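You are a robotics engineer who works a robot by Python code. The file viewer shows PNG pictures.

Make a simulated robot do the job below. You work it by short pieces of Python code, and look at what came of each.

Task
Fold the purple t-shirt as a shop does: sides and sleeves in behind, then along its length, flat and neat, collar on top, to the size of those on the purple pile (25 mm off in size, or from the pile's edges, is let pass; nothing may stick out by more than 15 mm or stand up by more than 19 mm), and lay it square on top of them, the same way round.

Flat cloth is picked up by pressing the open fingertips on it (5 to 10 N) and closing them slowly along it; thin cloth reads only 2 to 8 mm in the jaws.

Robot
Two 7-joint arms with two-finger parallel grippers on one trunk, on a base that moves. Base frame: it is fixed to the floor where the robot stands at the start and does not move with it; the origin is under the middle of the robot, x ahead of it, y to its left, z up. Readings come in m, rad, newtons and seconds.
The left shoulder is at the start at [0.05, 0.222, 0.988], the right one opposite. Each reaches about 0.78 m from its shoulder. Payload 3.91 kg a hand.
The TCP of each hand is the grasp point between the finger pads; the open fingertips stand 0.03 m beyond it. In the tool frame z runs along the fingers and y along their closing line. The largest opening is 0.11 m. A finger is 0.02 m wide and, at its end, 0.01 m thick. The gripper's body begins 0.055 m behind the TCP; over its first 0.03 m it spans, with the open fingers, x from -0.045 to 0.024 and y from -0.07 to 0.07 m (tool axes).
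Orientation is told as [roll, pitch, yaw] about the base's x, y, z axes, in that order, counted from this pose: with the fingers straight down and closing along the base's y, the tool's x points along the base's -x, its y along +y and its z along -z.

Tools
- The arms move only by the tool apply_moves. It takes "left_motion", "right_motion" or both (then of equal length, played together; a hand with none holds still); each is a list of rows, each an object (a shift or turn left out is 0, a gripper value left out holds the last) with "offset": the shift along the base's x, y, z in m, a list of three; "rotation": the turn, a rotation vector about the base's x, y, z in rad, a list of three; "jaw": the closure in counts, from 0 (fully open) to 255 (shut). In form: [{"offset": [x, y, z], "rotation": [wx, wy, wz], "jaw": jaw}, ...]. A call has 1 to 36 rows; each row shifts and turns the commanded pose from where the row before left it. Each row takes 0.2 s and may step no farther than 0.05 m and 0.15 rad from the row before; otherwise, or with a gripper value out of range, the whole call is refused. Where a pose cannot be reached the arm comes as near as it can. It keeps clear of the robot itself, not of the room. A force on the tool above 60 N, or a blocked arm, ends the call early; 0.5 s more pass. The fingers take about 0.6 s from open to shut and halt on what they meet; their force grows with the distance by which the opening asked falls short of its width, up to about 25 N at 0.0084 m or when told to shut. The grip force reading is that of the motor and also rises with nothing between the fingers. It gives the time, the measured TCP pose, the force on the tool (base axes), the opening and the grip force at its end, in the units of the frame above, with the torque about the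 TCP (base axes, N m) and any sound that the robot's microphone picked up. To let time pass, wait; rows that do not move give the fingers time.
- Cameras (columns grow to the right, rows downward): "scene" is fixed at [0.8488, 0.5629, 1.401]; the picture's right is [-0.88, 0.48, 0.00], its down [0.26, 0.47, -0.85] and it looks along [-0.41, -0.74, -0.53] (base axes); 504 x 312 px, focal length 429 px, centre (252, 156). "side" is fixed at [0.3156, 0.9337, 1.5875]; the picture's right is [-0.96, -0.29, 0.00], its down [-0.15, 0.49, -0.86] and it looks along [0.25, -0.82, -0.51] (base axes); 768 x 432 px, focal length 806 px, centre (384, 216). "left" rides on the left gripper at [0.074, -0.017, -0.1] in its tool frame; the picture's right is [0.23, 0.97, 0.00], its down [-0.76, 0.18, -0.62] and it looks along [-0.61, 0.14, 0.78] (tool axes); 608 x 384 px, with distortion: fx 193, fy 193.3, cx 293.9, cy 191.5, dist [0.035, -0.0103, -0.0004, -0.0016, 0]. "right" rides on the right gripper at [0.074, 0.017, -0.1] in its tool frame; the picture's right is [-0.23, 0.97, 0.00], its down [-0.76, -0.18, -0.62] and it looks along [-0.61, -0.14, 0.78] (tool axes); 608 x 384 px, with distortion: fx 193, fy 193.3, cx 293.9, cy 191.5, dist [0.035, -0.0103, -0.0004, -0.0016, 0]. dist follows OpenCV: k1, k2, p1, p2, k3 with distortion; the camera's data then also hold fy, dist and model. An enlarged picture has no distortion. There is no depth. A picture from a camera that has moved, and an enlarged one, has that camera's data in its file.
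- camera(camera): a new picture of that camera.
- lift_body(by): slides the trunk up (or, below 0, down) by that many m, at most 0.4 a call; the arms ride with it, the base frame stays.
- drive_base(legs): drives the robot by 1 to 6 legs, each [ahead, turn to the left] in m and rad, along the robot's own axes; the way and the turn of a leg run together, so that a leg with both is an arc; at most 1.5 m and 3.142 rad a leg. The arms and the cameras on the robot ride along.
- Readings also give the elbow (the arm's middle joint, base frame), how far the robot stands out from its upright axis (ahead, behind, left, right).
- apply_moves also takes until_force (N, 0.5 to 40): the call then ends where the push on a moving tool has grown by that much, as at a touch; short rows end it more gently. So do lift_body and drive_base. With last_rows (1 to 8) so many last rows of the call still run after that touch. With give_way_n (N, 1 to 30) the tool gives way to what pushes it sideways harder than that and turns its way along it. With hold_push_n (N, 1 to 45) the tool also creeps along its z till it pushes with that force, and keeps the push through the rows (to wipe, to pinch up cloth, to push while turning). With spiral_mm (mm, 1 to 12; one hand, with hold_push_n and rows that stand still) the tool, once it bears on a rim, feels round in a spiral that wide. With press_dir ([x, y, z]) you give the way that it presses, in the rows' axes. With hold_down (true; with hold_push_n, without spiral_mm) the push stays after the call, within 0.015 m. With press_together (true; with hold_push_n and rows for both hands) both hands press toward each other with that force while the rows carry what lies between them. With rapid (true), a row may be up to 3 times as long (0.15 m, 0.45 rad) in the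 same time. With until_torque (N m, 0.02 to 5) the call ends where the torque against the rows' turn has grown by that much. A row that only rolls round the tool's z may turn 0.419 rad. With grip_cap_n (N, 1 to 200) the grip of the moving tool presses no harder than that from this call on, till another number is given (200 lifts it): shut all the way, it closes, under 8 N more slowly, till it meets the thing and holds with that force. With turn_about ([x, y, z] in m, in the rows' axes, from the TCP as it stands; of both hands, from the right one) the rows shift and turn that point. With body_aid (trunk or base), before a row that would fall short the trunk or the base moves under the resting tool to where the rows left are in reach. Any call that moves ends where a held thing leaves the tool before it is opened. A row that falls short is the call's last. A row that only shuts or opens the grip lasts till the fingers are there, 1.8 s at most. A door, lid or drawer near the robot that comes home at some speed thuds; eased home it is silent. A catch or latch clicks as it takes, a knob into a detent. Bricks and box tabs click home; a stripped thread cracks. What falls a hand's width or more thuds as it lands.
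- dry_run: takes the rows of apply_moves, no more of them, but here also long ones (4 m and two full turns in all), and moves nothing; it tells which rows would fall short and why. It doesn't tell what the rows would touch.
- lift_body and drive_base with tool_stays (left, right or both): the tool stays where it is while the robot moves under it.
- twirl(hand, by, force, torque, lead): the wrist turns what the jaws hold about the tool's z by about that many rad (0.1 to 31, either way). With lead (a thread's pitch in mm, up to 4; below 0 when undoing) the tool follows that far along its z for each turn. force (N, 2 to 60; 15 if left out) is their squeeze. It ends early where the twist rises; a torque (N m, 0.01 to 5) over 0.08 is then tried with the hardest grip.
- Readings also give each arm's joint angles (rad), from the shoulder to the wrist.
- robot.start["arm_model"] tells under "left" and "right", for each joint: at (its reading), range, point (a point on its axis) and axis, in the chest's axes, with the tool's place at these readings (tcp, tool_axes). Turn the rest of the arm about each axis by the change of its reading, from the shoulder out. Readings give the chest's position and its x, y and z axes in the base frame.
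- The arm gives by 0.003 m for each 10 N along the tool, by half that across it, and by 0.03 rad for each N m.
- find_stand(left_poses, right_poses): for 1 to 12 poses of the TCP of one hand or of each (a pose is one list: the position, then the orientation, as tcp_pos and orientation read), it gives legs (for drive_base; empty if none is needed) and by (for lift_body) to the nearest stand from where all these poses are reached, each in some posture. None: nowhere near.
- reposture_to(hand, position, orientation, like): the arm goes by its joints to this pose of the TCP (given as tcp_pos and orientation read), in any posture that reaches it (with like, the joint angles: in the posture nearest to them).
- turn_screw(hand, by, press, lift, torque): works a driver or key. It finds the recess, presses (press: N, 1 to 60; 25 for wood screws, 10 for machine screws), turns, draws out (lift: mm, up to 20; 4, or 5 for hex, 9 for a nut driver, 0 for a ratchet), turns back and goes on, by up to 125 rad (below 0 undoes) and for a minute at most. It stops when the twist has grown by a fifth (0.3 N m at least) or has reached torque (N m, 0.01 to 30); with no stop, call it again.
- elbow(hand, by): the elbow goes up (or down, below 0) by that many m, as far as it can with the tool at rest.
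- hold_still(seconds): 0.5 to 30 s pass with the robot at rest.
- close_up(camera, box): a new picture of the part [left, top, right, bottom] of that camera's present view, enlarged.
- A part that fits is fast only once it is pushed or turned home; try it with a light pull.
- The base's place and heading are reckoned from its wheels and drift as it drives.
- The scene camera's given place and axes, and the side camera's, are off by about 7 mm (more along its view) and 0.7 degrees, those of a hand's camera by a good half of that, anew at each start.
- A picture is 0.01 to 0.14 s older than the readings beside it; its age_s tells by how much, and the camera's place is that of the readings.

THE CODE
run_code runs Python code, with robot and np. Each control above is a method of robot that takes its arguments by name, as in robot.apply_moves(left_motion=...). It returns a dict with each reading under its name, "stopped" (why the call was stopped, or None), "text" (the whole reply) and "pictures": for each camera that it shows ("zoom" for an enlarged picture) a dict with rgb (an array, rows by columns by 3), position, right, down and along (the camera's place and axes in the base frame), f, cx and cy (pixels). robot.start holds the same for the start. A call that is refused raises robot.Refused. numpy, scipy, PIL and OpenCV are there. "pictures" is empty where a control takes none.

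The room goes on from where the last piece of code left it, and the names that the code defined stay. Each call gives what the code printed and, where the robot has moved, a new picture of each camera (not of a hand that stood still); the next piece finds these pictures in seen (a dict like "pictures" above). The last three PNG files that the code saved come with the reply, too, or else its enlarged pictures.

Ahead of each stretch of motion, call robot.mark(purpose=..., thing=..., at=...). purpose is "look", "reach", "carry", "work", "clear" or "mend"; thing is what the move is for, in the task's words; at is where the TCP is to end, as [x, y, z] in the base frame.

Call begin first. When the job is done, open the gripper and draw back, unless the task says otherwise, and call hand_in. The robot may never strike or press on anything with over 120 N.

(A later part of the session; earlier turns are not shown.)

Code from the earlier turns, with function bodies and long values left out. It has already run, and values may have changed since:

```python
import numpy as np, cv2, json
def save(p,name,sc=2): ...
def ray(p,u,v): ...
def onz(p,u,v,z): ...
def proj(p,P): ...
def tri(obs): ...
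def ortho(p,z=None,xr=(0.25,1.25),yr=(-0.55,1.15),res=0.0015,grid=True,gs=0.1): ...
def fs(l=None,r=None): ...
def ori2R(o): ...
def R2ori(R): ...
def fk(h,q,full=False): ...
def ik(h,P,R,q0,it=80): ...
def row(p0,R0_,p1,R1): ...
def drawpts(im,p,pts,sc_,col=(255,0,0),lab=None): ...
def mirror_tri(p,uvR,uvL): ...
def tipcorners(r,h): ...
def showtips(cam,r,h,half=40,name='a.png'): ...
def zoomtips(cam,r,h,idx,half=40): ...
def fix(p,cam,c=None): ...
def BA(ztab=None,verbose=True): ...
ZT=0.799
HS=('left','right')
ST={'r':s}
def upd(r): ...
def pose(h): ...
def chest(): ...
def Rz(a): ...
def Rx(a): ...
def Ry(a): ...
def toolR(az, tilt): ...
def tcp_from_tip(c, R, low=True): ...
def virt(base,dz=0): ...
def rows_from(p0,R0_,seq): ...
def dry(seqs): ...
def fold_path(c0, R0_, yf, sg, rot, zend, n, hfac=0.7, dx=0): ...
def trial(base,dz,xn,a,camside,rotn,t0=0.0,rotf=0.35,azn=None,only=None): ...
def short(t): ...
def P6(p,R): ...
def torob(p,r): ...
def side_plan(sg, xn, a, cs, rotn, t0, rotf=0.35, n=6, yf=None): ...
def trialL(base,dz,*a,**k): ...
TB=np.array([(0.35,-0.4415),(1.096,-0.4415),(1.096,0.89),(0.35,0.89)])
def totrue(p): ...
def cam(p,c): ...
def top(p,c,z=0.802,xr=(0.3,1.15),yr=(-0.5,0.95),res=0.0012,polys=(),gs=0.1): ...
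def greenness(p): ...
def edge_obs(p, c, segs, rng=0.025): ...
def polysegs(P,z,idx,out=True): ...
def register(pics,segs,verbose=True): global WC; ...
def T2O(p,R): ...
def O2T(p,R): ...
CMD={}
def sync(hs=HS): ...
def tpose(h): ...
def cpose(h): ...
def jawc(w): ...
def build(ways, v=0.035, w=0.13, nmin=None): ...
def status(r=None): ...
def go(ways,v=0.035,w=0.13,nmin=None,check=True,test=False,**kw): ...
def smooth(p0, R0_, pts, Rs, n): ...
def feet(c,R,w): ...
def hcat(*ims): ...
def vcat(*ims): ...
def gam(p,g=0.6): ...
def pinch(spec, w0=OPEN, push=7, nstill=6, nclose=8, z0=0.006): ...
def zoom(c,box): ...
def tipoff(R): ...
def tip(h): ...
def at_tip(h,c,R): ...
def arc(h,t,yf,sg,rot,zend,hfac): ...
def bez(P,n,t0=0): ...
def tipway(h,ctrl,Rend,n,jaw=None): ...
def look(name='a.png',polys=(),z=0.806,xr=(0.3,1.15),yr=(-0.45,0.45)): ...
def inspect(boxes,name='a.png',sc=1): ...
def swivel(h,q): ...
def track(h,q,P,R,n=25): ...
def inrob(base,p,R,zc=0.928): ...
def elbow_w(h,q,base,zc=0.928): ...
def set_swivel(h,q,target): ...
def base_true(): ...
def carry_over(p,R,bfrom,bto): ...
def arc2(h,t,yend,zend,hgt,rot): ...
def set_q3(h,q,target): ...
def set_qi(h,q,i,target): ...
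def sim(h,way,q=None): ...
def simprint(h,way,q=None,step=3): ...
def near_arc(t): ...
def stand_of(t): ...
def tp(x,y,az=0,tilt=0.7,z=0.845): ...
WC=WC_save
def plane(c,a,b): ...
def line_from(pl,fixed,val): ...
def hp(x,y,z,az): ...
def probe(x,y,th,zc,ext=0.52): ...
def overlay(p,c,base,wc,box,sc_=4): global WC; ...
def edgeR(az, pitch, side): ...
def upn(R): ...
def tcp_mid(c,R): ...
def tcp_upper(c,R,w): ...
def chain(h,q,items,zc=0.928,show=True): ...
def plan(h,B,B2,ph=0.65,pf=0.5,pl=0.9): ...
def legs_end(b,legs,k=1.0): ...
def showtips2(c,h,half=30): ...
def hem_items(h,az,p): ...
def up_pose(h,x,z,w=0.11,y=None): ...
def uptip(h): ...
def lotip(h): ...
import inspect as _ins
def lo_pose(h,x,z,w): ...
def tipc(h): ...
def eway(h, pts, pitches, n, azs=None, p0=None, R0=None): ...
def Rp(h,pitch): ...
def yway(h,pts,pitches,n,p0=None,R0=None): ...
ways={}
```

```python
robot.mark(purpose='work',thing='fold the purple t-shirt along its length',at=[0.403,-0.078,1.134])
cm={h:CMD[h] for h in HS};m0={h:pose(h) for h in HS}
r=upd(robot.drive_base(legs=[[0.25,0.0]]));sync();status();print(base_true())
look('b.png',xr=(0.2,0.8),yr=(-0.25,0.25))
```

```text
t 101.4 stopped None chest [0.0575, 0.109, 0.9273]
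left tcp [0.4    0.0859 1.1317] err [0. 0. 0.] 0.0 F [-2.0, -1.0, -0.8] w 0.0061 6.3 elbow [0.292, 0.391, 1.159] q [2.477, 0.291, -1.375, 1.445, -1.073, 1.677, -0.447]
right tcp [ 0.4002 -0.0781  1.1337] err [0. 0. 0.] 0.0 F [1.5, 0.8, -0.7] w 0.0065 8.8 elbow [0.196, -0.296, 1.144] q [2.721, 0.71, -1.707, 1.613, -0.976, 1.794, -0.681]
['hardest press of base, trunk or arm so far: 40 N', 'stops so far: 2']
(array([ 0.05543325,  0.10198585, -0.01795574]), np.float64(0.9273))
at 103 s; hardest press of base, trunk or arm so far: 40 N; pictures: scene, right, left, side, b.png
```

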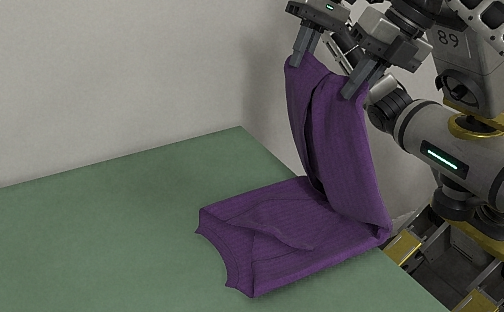

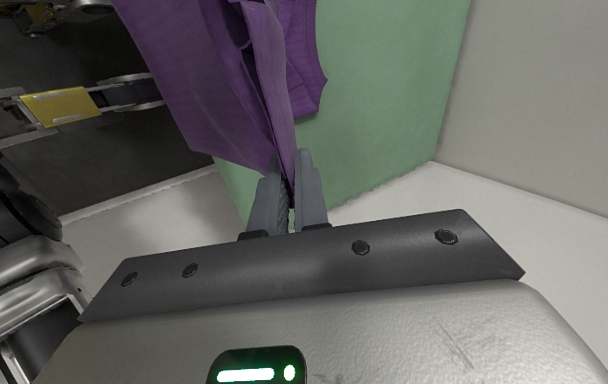

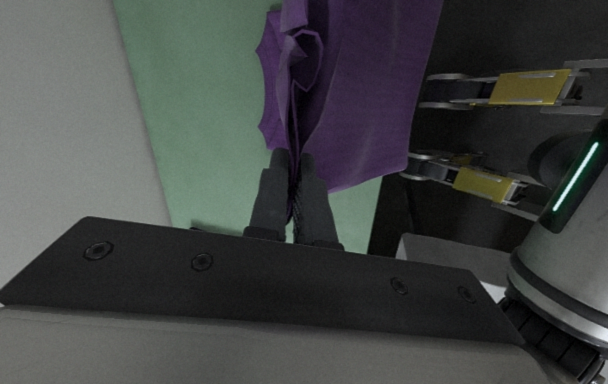

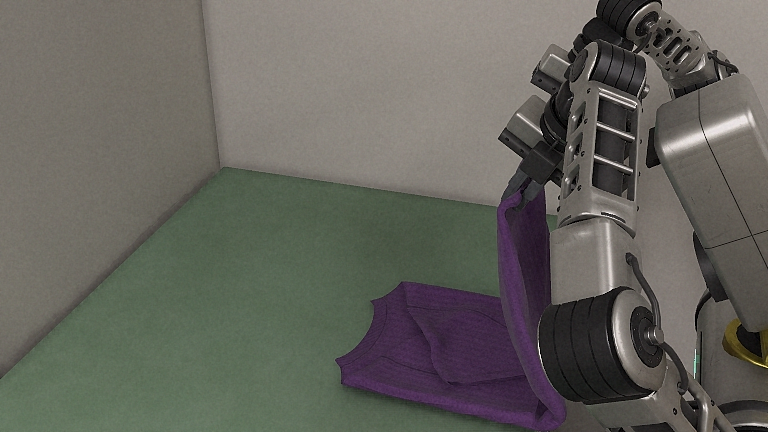

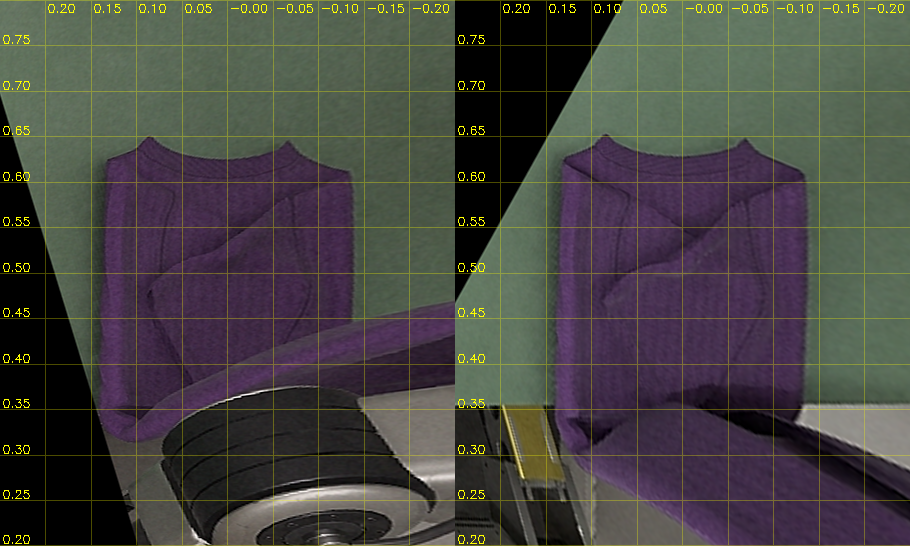

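```python
import types
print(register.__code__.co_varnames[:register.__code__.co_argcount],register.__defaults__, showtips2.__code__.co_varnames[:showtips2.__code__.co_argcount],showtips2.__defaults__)
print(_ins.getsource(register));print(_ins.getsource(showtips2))
Zs=inspect([('side',[440,130,640,432]),('scene',[270,40,420,270]),('left',[230,0,480,220]),('right',[100,0,380,220])],'a.png')
```

```text
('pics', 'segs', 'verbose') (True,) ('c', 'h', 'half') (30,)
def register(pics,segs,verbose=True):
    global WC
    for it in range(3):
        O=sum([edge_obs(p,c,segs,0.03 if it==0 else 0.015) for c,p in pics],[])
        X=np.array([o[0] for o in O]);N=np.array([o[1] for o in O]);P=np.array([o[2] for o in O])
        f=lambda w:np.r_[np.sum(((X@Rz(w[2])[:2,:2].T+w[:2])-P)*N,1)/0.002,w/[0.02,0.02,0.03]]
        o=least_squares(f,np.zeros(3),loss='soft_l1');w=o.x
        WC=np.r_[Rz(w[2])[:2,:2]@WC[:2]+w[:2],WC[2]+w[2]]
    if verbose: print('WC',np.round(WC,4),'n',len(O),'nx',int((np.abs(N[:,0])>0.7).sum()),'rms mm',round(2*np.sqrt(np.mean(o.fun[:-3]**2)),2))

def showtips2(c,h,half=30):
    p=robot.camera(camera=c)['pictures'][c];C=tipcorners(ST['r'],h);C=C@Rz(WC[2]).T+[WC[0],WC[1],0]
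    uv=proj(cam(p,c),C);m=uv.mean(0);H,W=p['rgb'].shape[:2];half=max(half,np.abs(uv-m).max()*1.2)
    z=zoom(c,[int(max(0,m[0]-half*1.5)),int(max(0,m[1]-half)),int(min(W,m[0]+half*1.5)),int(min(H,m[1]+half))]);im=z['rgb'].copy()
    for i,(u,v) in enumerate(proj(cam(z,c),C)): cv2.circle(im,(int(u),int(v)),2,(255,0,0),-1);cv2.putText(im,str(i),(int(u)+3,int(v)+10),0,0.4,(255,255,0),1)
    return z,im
at 103 s; hardest press of base, trunk or arm so far: 40 N; pictures: a.png
```

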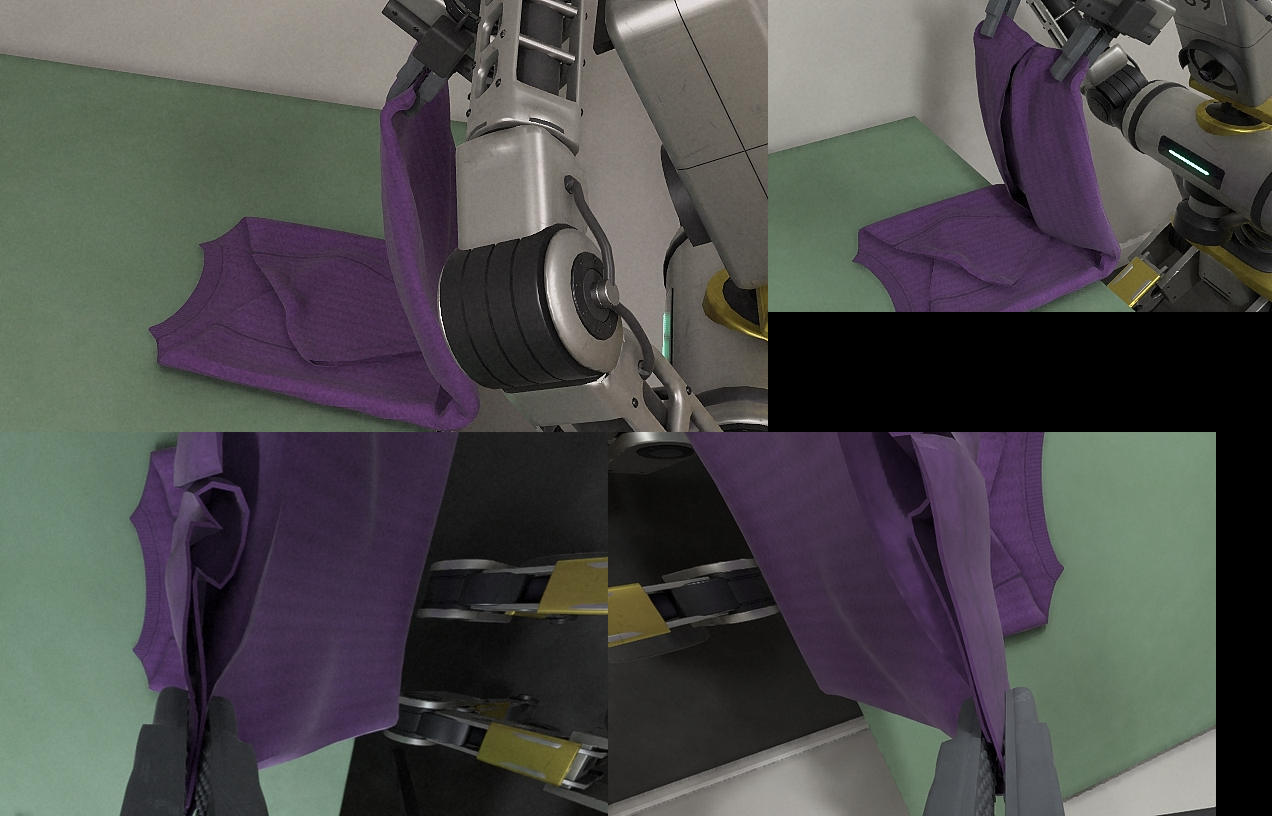

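```python
WC0=WC.copy()
pl=robot.camera(camera='left')['pictures']['left'];pr=robot.camera(camera='right')['pictures']['right']
print(TB,ZT)
register([('left',pl),('right',pr)],polysegs(TB,ZT,[0,1,3],False));print(WC0,WC)
ims=[showtips2(c,h)[1] for c in ('scene','side') for h in HS]
save(vcat(hcat(*ims[:2]),hcat(*ims[2:])),'a.png',1)
for h in HS: print(h,tipc(h).round(4))
```

```text
[[ 0.35   -0.4415]
 [ 1.096  -0.4415]
 [ 1.096   0.89  ]
 [ 0.35    0.89  ]] 0.799
WC [-0.0032  0.0074 -0.0154] n 129 nx 95 rms mm 2.63
[-0.00087002 -0.0076371   0.01094778] [-0.00315911  0.00737654 -0.01542544]
left [0.4122 0.082  1.1056]
right [ 0.4092 -0.0717  1.1069]
at 103 s; hardest press of base, trunk or arm so far: 40 N; pictures: a.png
```

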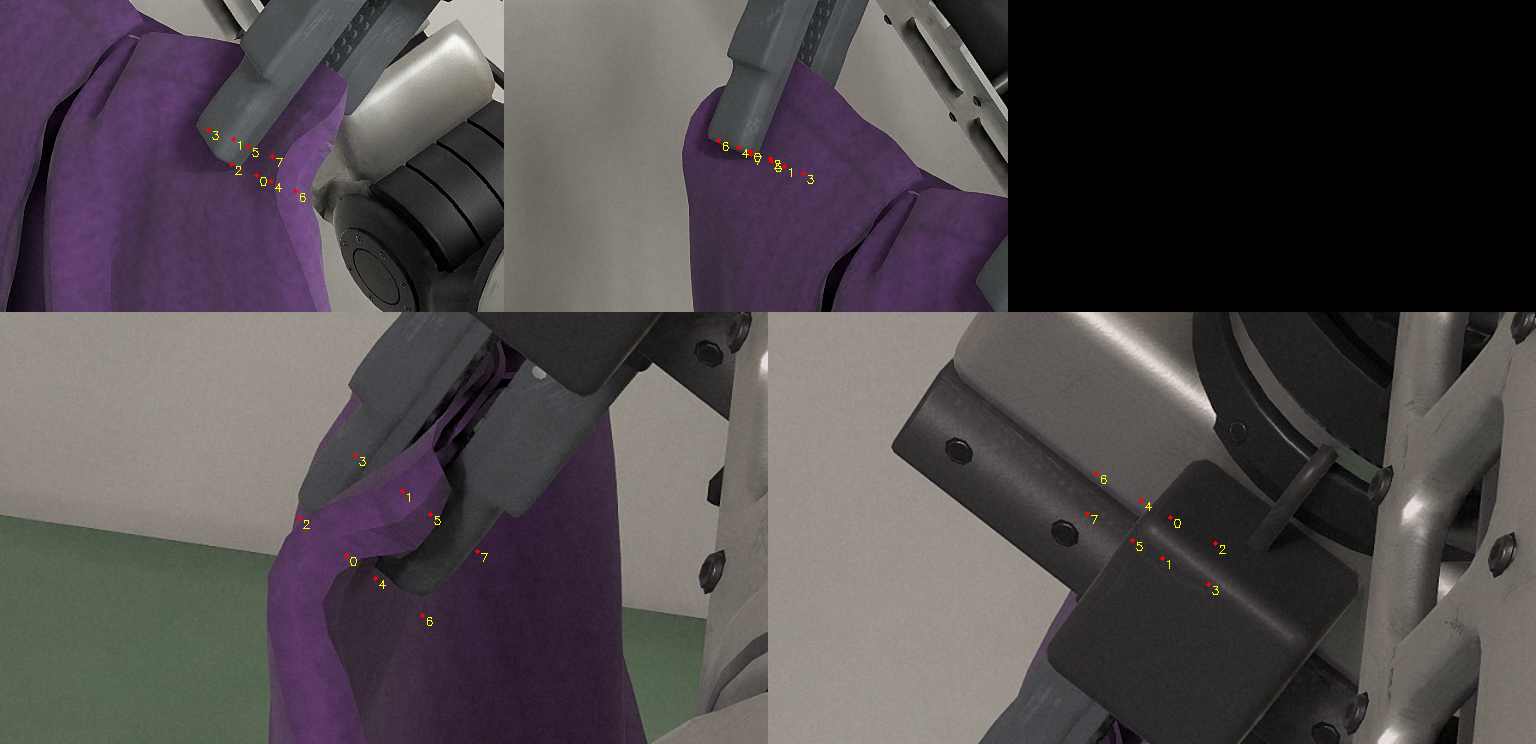

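```python
WC=WC0.copy()
ims=[showtips2(c,h)[1] for c,h in (('scene','left'),('scene','right'),('side','left'))]
save(vcat(hcat(*ims[:2]),ims[2]),'a.png',1)
for h in HS: print(h,tipc(h).round(4))
YE={'left':0.078,'right':-0.091}
from scipy.interpolate import PchipInterpolator
def thru(h,keys,n,Rf=None):
    # keys: (x,y,z,pitch) of the fingertips; smooth, even steps, eased
    K=np.array(keys,float);s=np.r_[0,np.cumsum(np.linalg.norm(np.diff(K[:,:3],axis=0),axis=1)+0.02*np.abs(np.diff(K[:,3])))];f=PchipInterpolator(s/s[-1],K);out=[]
    for t in np.linspace(0,1,n+1)[1:]:
        t=0.6*t+0.4*(3*t*t-2*t**3);k=f(t);R=(Rf or Rp)(h,*k[3:]);out.append((tcp_mid(k[:3],R),R))
    return out
ways={}
for h in HS:
    c=tipc(h);y=YE[h]
    ways[h]=thru(h,[(*c,1.1),(0.462,(c[1]+y)/2,1.02,1.2),(0.541,y,0.92,1.38),(0.57,y,0.87,1.46),(0.582,y,0.832,1.5)],22)
    simprint(h,ways[h]+[(tcp_mid([0.635,y,0.838],Rp(h,1.5)),Rp(h,1.5))],step=5)
go(ways,test=True)
```

```text
left [0.4124 0.0779 1.1056]
right [ 0.4135 -0.0758  1.1069]
   [ 2.41  0.32 -1.4   1.51 -1.1   1.63 -0.44] e0.0000 elbow [0.3   0.394 1.145] sw 20 rob [0.24 0.3  0.22]
   [ 2.27  0.34 -1.48  1.55 -1.15  1.53 -0.47] e0.0000 elbow [0.33  0.399 1.113] sw 15 rob [0.27 0.3  0.19]
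   [ 2.1   0.3  -1.55  1.41 -1.18  1.48 -0.6 ] e0.0000 elbow [0.361 0.388 1.073] sw 11 rob [0.3  0.29 0.15]
   [ 1.94  0.24 -1.61  1.22 -1.18  1.46 -0.75] e0.0000 elbow [0.384 0.369 1.033] sw 9 rob [0.32 0.27 0.11]
   [ 1.83  0.03 -1.64  0.72 -1.18  1.51 -1.05] e0.0000 elbow [0.398 0.308 1.001] sw 8 rob [0.34 0.21 0.07]
   [ 2.67  0.74 -1.73  1.68 -1.01  1.74 -0.67] e0.0000 elbow [ 0.206 -0.31   1.133] sw 13 rob [ 0.16 -0.41  0.21]
   [ 2.53  0.77 -1.81  1.73 -1.07  1.63 -0.7 ] e0.0000 elbow [ 0.232 -0.316  1.111] sw 13 rob [ 0.18 -0.42  0.18]
   [ 2.35  0.71 -1.89  1.6  -1.11  1.56 -0.81] e0.0000 elbow [ 0.273 -0.303  1.09 ] sw 15 rob [ 0.22 -0.4   0.16]
   [ 2.17  0.61 -1.94  1.42 -1.12  1.51 -0.91] e0.0000 elbow [ 0.313 -0.281  1.064] sw 18 rob [ 0.26 -0.38  0.14]
   [ 1.99  0.41 -1.95  0.99 -1.11  1.52 -1.13] e0.0000 elbow [ 0.358 -0.228  1.035] sw 20 rob [ 0.31 -0.32  0.11]
22 rows: every row is in reach
at 103 s; hardest press of base, trunk or arm so far: 40 N; pictures: scene, side, a.png
```

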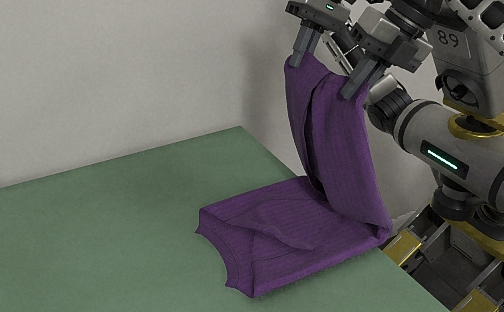

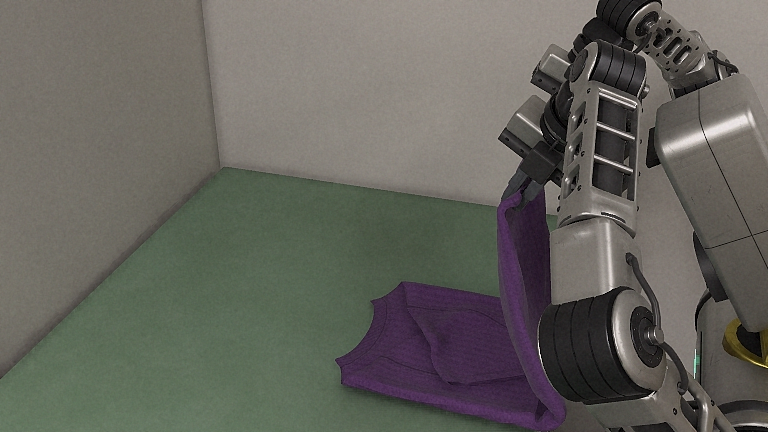

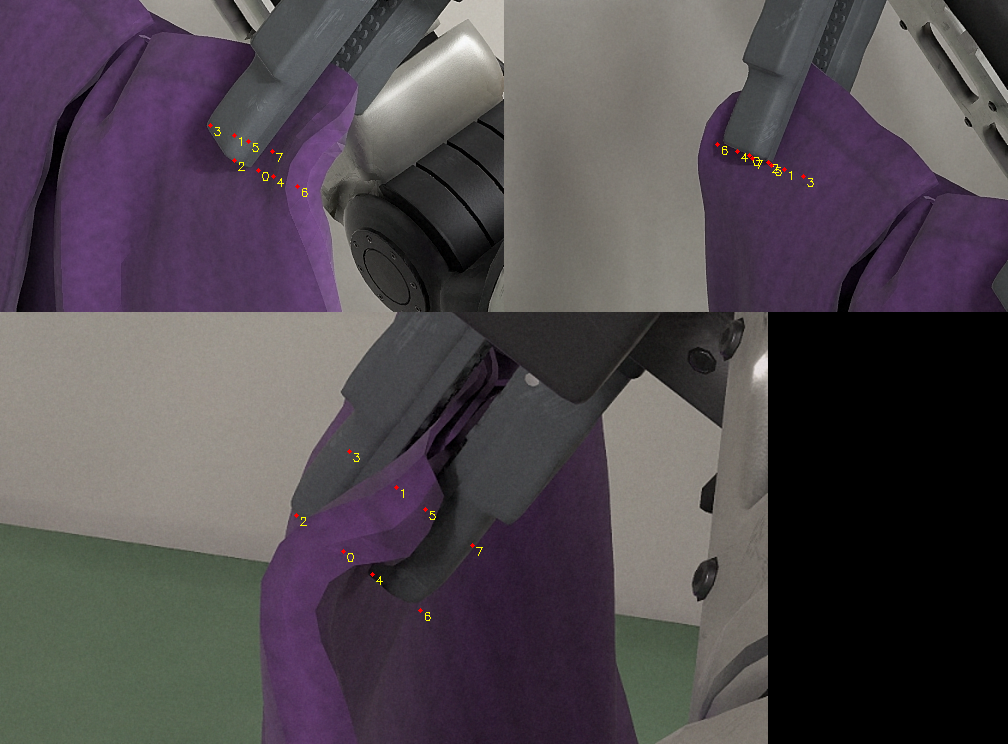

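```python
robot.mark(purpose='work',thing='fold the purple t-shirt along its length',at=[float(x) for x in ways['right'][-1][0]])
r=go(ways)
for h in HS: print(h,tipc(h).round(4))
look('b.png',z=0.815,xr=(0.2,0.8),yr=(-0.25,0.25))
Zs=inspect([('side',[310,240,600,432]),('scene',[180,140,410,310]),('left',[150,0,500,240]),('right',[100,0,450,240])],'a.png')
```

```text
t 108.1 stopped None chest [0.0581, 0.109, 0.9276]
left tcp [0.5805 0.0864 0.8617] err [-0.2  0.4  0.8] 0.005 F [-1.8, -0.7, 0.3] w 0.0061 6.6 elbow [0.399, 0.366, 1.008] q [1.852, 0.216, -1.632, 1.164, -1.201, 1.426, -0.799]
right tcp [ 0.58   -0.0929  0.8618] err [ 0.1  0.3 -0. ] 0.006 F [0.2, 2.0, 1.5] w 0.0065 8.2 elbow [0.328, -0.27, 1.044] q [2.065, 0.583, -1.955, 1.363, -1.143, 1.463, -0.946]
["left joints allow a turn about the tool's z of: [2.094, -4.189]", "right joints allow a turn about the tool's z of: [4.189, -2.094]", 'hardest press of base, trunk or arm so far: 40 N', 'stops so far: 2']
left [0.5819 0.0783 0.8329]
right [ 0.5822 -0.0907  0.832 ]
at 108 s; hardest press of base, trunk or arm so far: 40 N; pictures: scene, right, left, side, b.png, a.png
```

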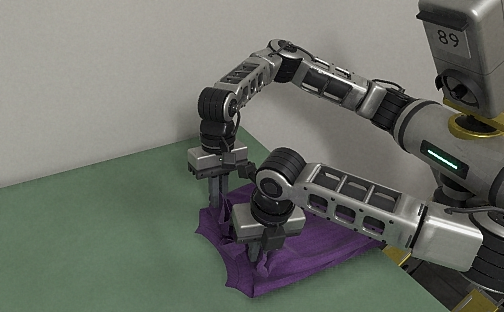

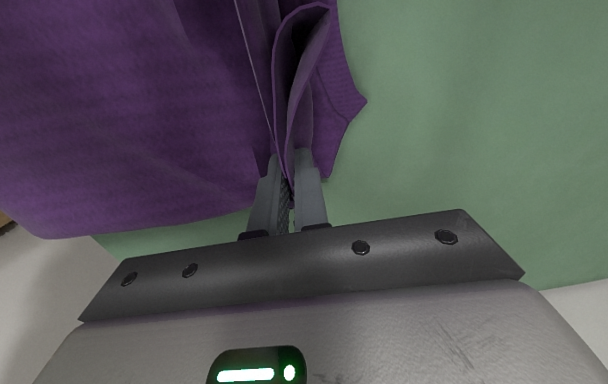

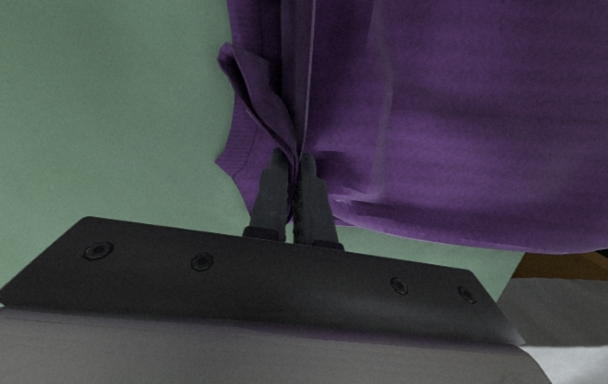

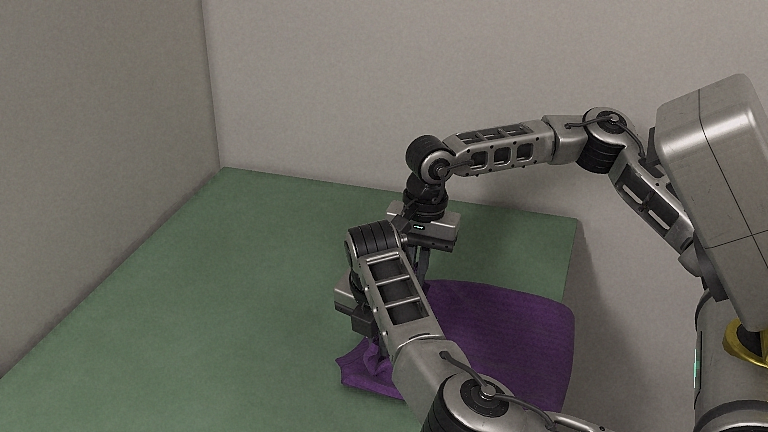

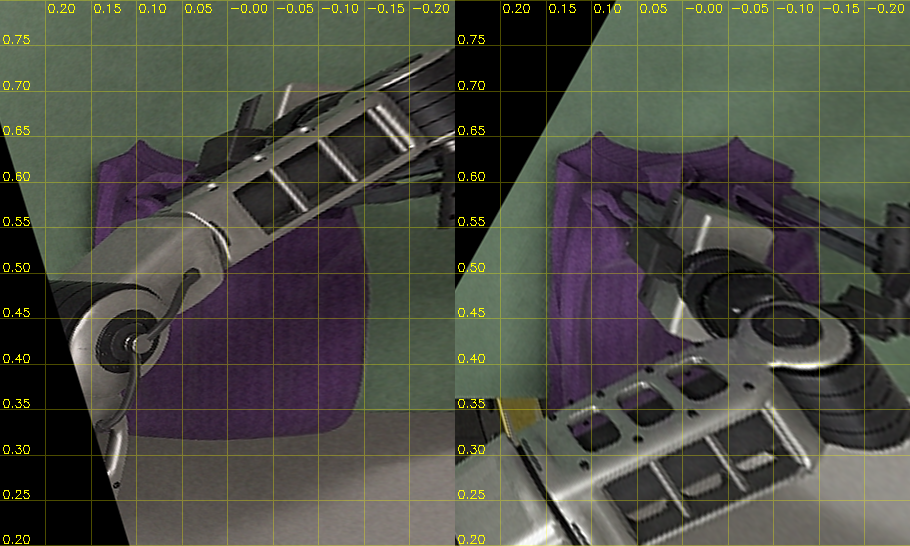

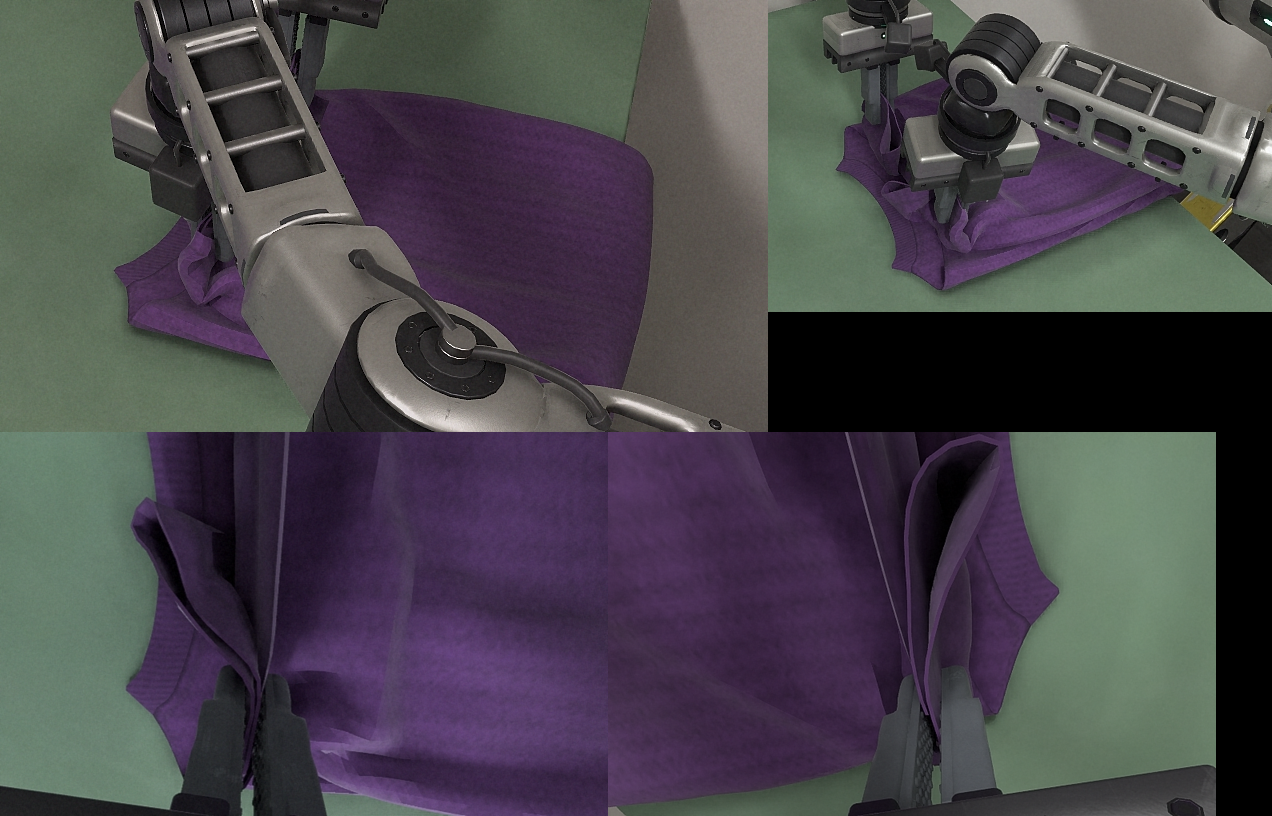

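```python
ways={}
for h in HS:
    y=YE[h];R=Rp(h,1.5);dy=0.008 if h=='left' else 0.002
    P=[(0.586,y,0.828,0.018),(0.594,y+dy*.2,0.826,0.03),(0.606,y+dy*.4,0.826,0.03),(0.62,y+dy*.7,0.826,0.03),(0.635,y+dy,0.827,0.03),(0.645,y+dy,0.833,0.03),(0.645,y+dy,0.85,0.03)]
    ways[h]=[(tcp_mid(p[:3],R),R,jawc(p[3])) for p in P]
    c=np.array(P[-1][:3]);yy={'left':0.087,'right':-0.087}[h]
    W=thru(h,[(*c,1.5),(0.625,(c[1]+yy)/2,0.90,1.25),(0.575,yy,0.925,0.8),(0.545,yy,0.92,0.6)],10)
    ways[h]+=[(p,R_,jawc(0.03+0.08*min(1,(i+1)/8))) for i,(p,R_) in enumerate(W)]
    simprint(h,[x[:2] for x in ways[h]],step=4)
go(ways,test=True)
```

```text
[ 1.84  0.21 -1.64  1.14 -1.2   1.43 -0.81] e0.0000 elbow [0.396 0.359 1.006] sw 8 rob [0.33 0.26 0.08]
   [ 1.81  0.08 -1.64  0.78 -1.2   1.49 -1.03] e0.0002 elbow [0.4   0.32  0.996] sw 7 rob [0.34 0.22 0.07]
   [ 1.9   0.09 -1.62  0.81 -1.21  1.49 -1.01] e0.0001 elbow [0.393 0.325 1.022] sw 8 rob [0.33 0.23 0.09]
   [ 2.08  0.36 -1.68  1.54 -1.52  1.2  -0.59] e0.0000 elbow [0.362 0.405 1.065] sw 16 rob [0.3  0.31 0.14]
   [ 2.18  0.45 -1.77  2.05 -2.03  1.16 -0.07] e0.0001 elbow [0.341 0.43  1.083] sw 24 rob [0.28 0.33 0.16]
   [ 2.05  0.57 -1.96  1.34 -1.14  1.46 -0.96] e0.0000 elbow [ 0.333 -0.271  1.041] sw 19 rob [ 0.28 -0.37  0.11]
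   [ 1.97  0.42 -1.94  1.01 -1.13  1.5  -1.11] e0.0001 elbow [ 0.36 -0.23  1.03] sw 20 rob [ 0.31 -0.33  0.1 ]
   [ 2.06  0.44 -1.93  1.04 -1.14  1.51 -1.1 ] e0.0000 elbow [ 0.349 -0.234  1.052] sw 19 rob [ 0.3  -0.33  0.12]
   [ 2.29  0.74 -1.96  1.72 -1.46  1.2  -0.71] e0.0000 elbow [ 0.278 -0.312  1.076] sw 17 rob [ 0.23 -0.41  0.15]
   [ 2.39  0.97 -2.02  2.25 -2.01  1.11 -0.25] e0.0002 elbow [ 0.229 -0.358  1.056] sw 16 rob [ 0.18 -0.46  0.13]
19 rows: every row is in reach
at 108 s; hardest press of base, trunk or arm so far: 40 N; pictures: scene, side
```

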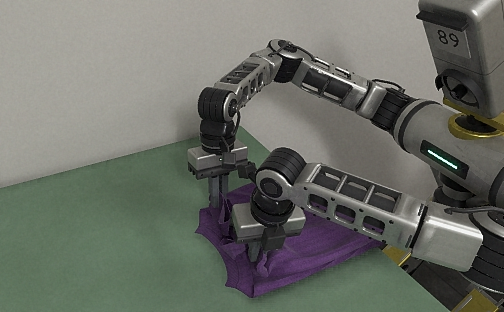

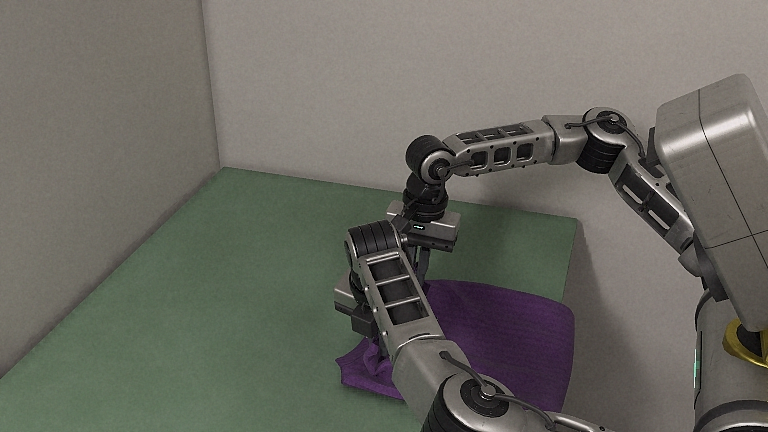

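```python
WREST={h:ways[h][11:] for h in HS}
w1={h:ways[h][:11] for h in HS}
robot.mark(purpose='clear',thing='hem of the purple t-shirt',at=[float(x) for x in w1['right'][-1][0]])
r=go(w1)
for h in HS: print(h,tipc(h).round(4))
look('b.png',z=0.815,xr=(0.2,0.8),yr=(-0.25,0.25))
Zs=inspect([('side',[310,240,600,432]),('scene',[180,140,410,310]),('left',[180,0,530,260]),('right',[60,0,410,260])],'a.png')
```

```text
t 110.9 stopped None chest [0.0583, 0.109, 0.9274]
left tcp [0.6157 0.0951 0.9288] err [0.  0.6 0.5] 0.002 F [-0.8, -0.1, -0.2] w 0.0695 0.0 elbow [0.388, 0.367, 1.041] q [1.972, 0.22, -1.625, 1.131, -1.311, 1.374, -0.85]
right tcp [ 0.6145 -0.0903  0.9289] err [-0.3 -0.1 -0.2] 0.002 F [0.5, 1.6, 0.6] w 0.0702 0.1 elbow [0.317, -0.264, 1.07] q [2.173, 0.565, -1.941, 1.325, -1.225, 1.368, -0.956]
["left joints allow a turn about the tool's z of: [2.094, -4.014]", "right joints allow a turn about the tool's z of: [4.189, -2.094]", 'hardest press of base, trunk or arm so far: 40 N', 'stops so far: 2']
left [0.6243 0.0871 0.9012]
right [ 0.6241 -0.0881  0.9006]
at 111 s; hardest press of base, trunk or arm so far: 40 N; pictures: scene, right, left, side, b.png, a.png
```

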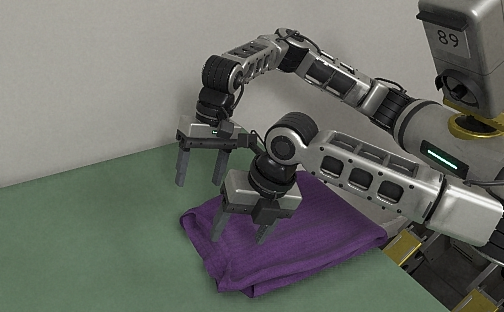

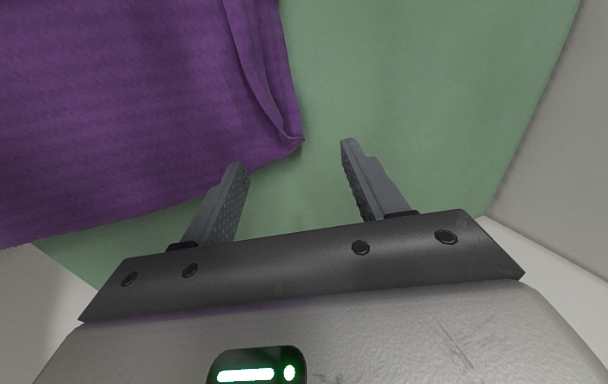

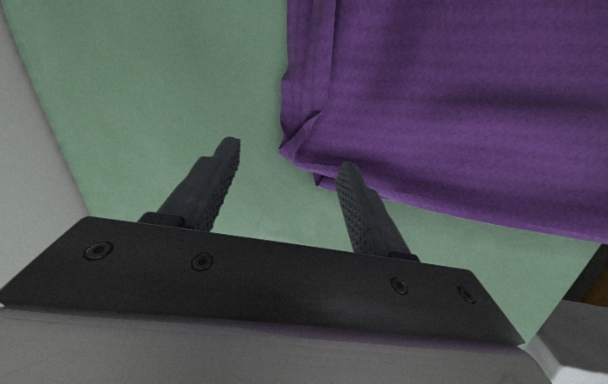

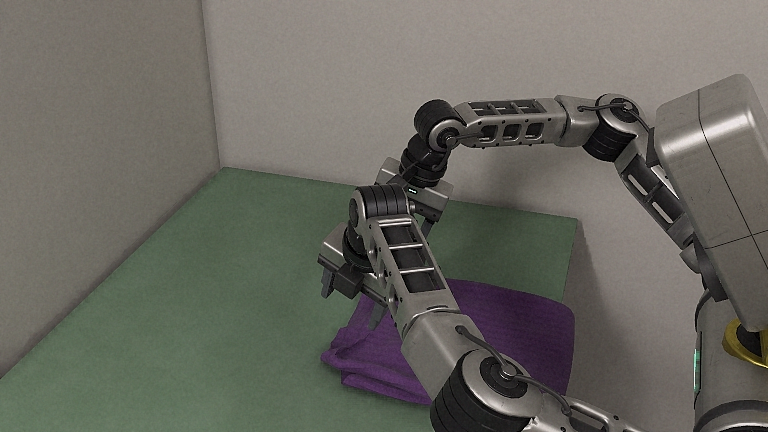

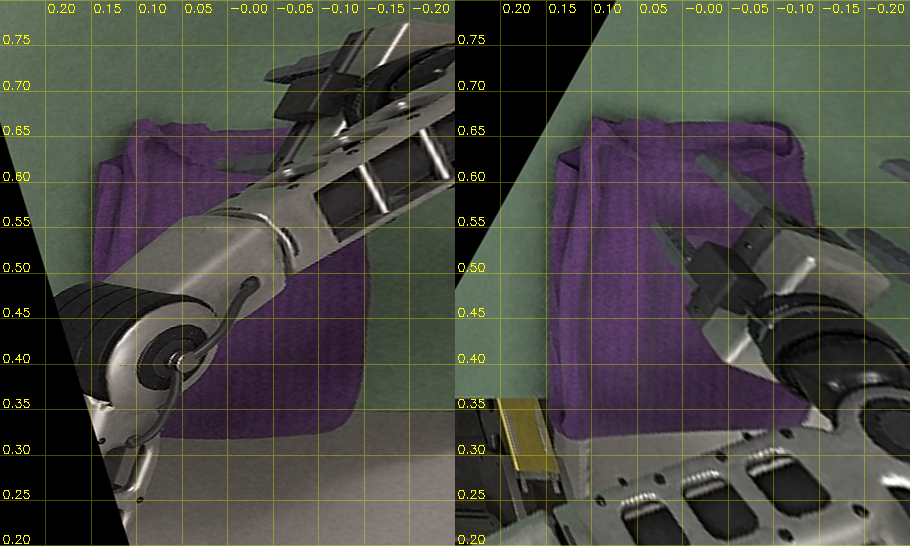

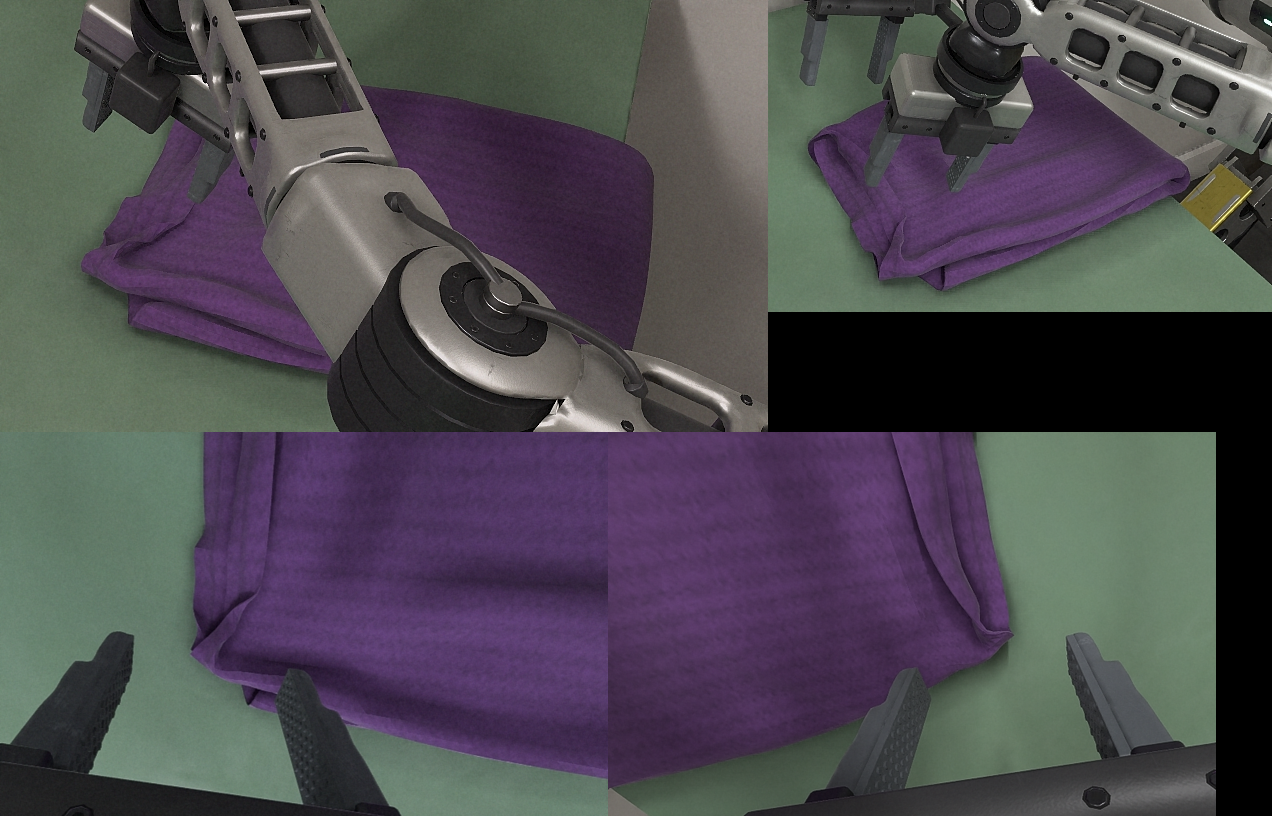

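```python
Zs=inspect([('side',[310,320,430,410]),('scene',[170,195,290,305]),('left',[250,40,410,210]),('right',[190,0,350,170])],'a.png')
Z2=inspect([('side',[490,280,600,432]),('scene',[320,195,410,265]),('left',[480,100,608,270]),('right',[0,100,160,270])],'b.png')
```

```text
at 111 s; hardest press of base, trunk or arm so far: 40 N; pictures: a.png, b.png
```

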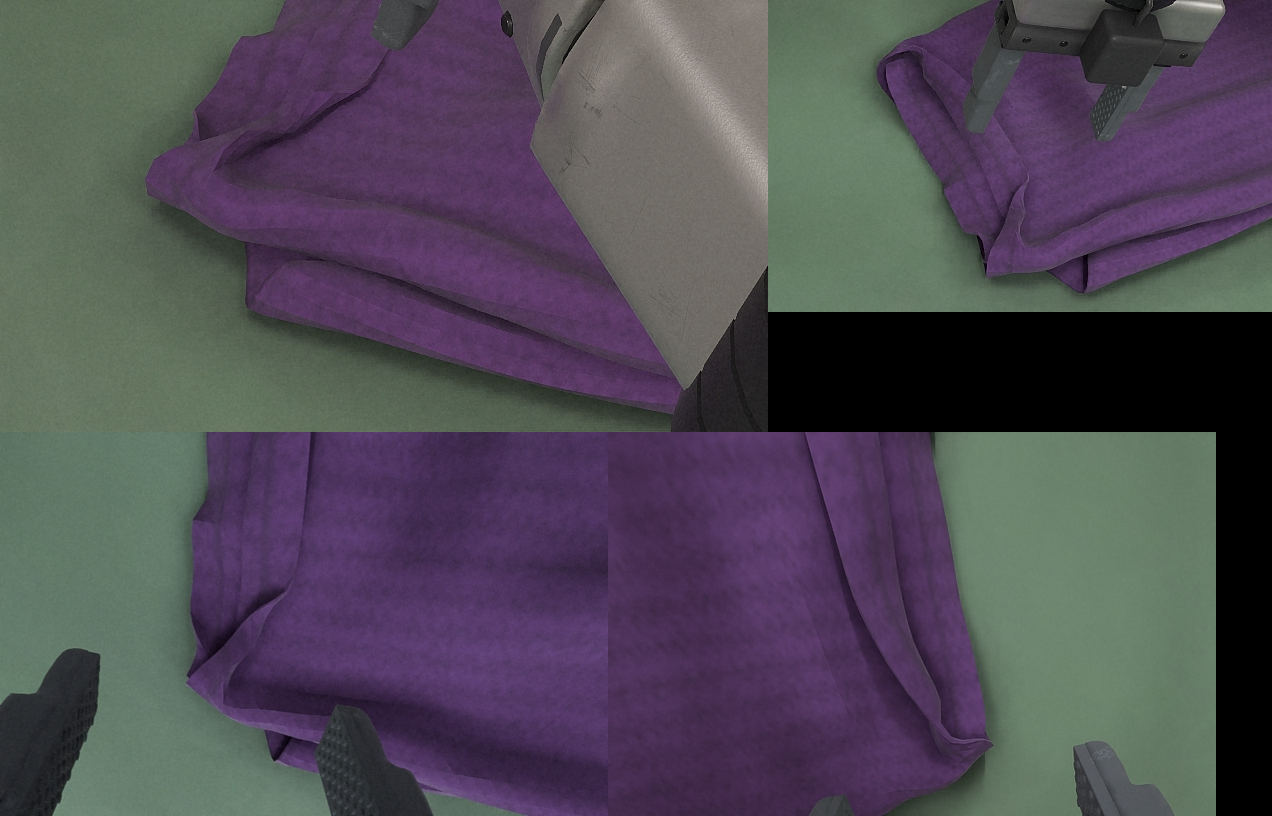

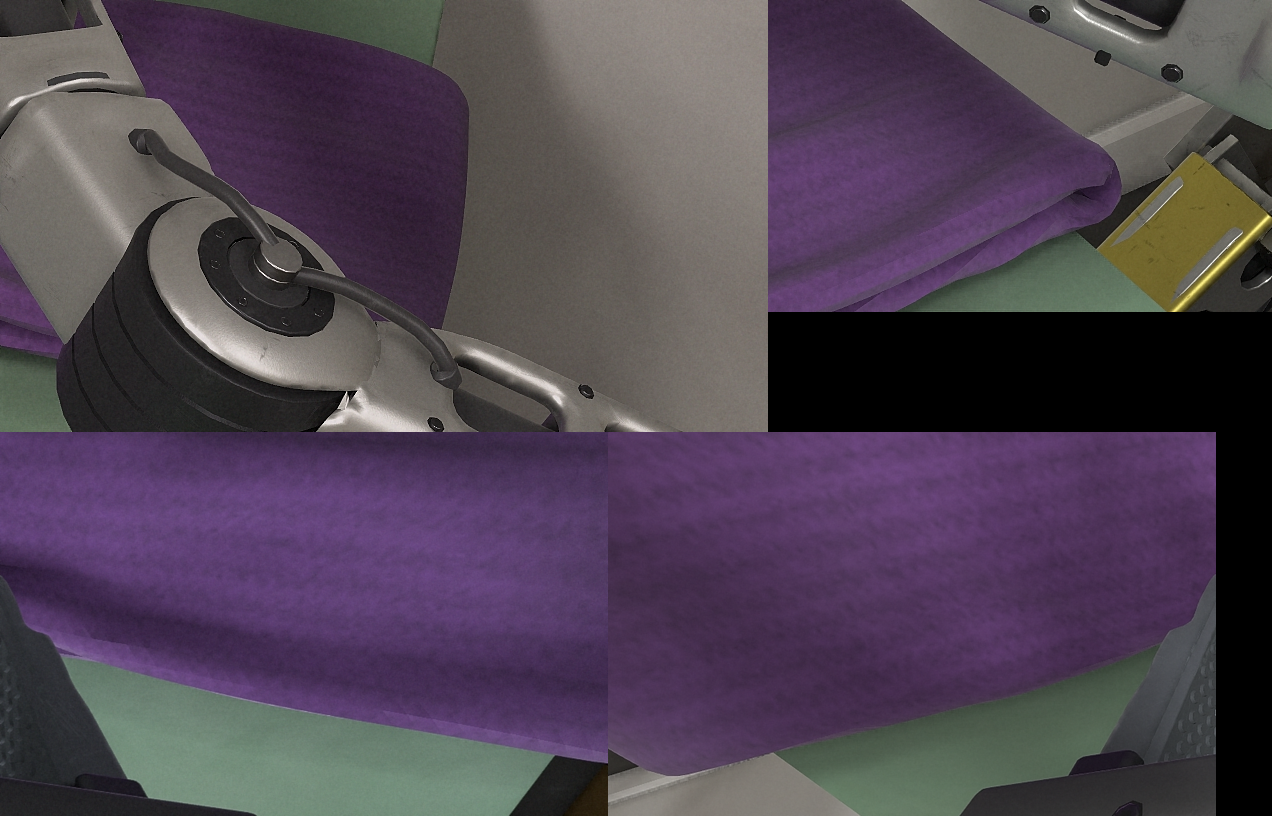

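```python
sd,sc_,lf,rt=Zs
def T(name,*obs):
    o=tri(list(obs));print(name,o if not isinstance(o,np.ndarray) else o.round(4))
T('left shoulder corner',(sd,248,308),(sc_,1085-768,292),(lf,274,760-432))
T('hem left corner',(sd,148,180),(sc_,988-768,275),(lf,188,682-432))
T('kink',(sd,388,55),(sc_,1028-768,175),(lf,290,588-432))
T('flap notch',(sd,241,37),(sc_,945-768,186),(lf,193,520-432))
T('hem right corner',(sc_,880-768,72),(rt,993-608,745-432))
sd2,sc2,lf2,rt2=Z2
for nm,(u,v) in {'loop outer':(1122,185),'loop top':(1100,145),'loop bottom':(1100,220),'eye':(1095,185)}.items():
    print(nm,[np.round(ony,3) for ony in [ (lambda d,P:P+d*(yy-P[1])/d[1])(onz(sc2,u-768,v,0.8)-np.array(sc2['position']),np.array(sc2['position'])) for yy in (0.11,0.125)]])
pl=robot.camera(camera='left')['pictures']['left'];pr=robot.camera(camera='right')['pictures']['right']
save(hcat(top(pl,'left',0.818,(0.25,0.72),(-0.2,0.2),0.0006,(),0.05),top(pr,'right',0.818,(0.25,0.72),(-0.2,0.2),0.0006,(),0.05)),'a.png',1)
```

```text
left shoulder corner (array([0.62194788, 0.13608411, 0.80891088]), [array([-0.2, -0.8]), array([4.3, 0.1]), array([-3.6, -2.6])])
hem left corner (array([0.66842884, 0.09833555, 0.81329811]), [array([-3.2,  3.7]), array([ 3.1, -1.8]), array([-2.4, -2.3])])
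kink (array([0.61444002, 0.04959389, 0.83259021]), [array([-24.8,  14.2]), array([ 5.9, -8.3]), array([ 4.4, -8.9])])
flap notch (array([0.66446524, 0.02526066, 0.81646421]), [array([-2.8, -3.5]), array([3.4, 2.4]), array([-1., -4.])])
hem right corner (array([ 0.66362908, -0.1040334 ,  0.81783028]), [array([-1.6, -0.8]), array([-2.3, -1.3])])
loop outer [array([0.29 , 0.11 , 0.777]), array([0.309, 0.125, 0.797])]
loop top [array([0.311, 0.11 , 0.81 ]), array([0.329, 0.125, 0.83 ])]
loop bottom [array([0.3  , 0.11 , 0.759]), array([0.319, 0.125, 0.78 ])]
eye [array([0.309, 0.11 , 0.785]), array([0.327, 0.125, 0.805])]
at 111 s; hardest press of base, trunk or arm so far: 40 N; pictures: a.png
```

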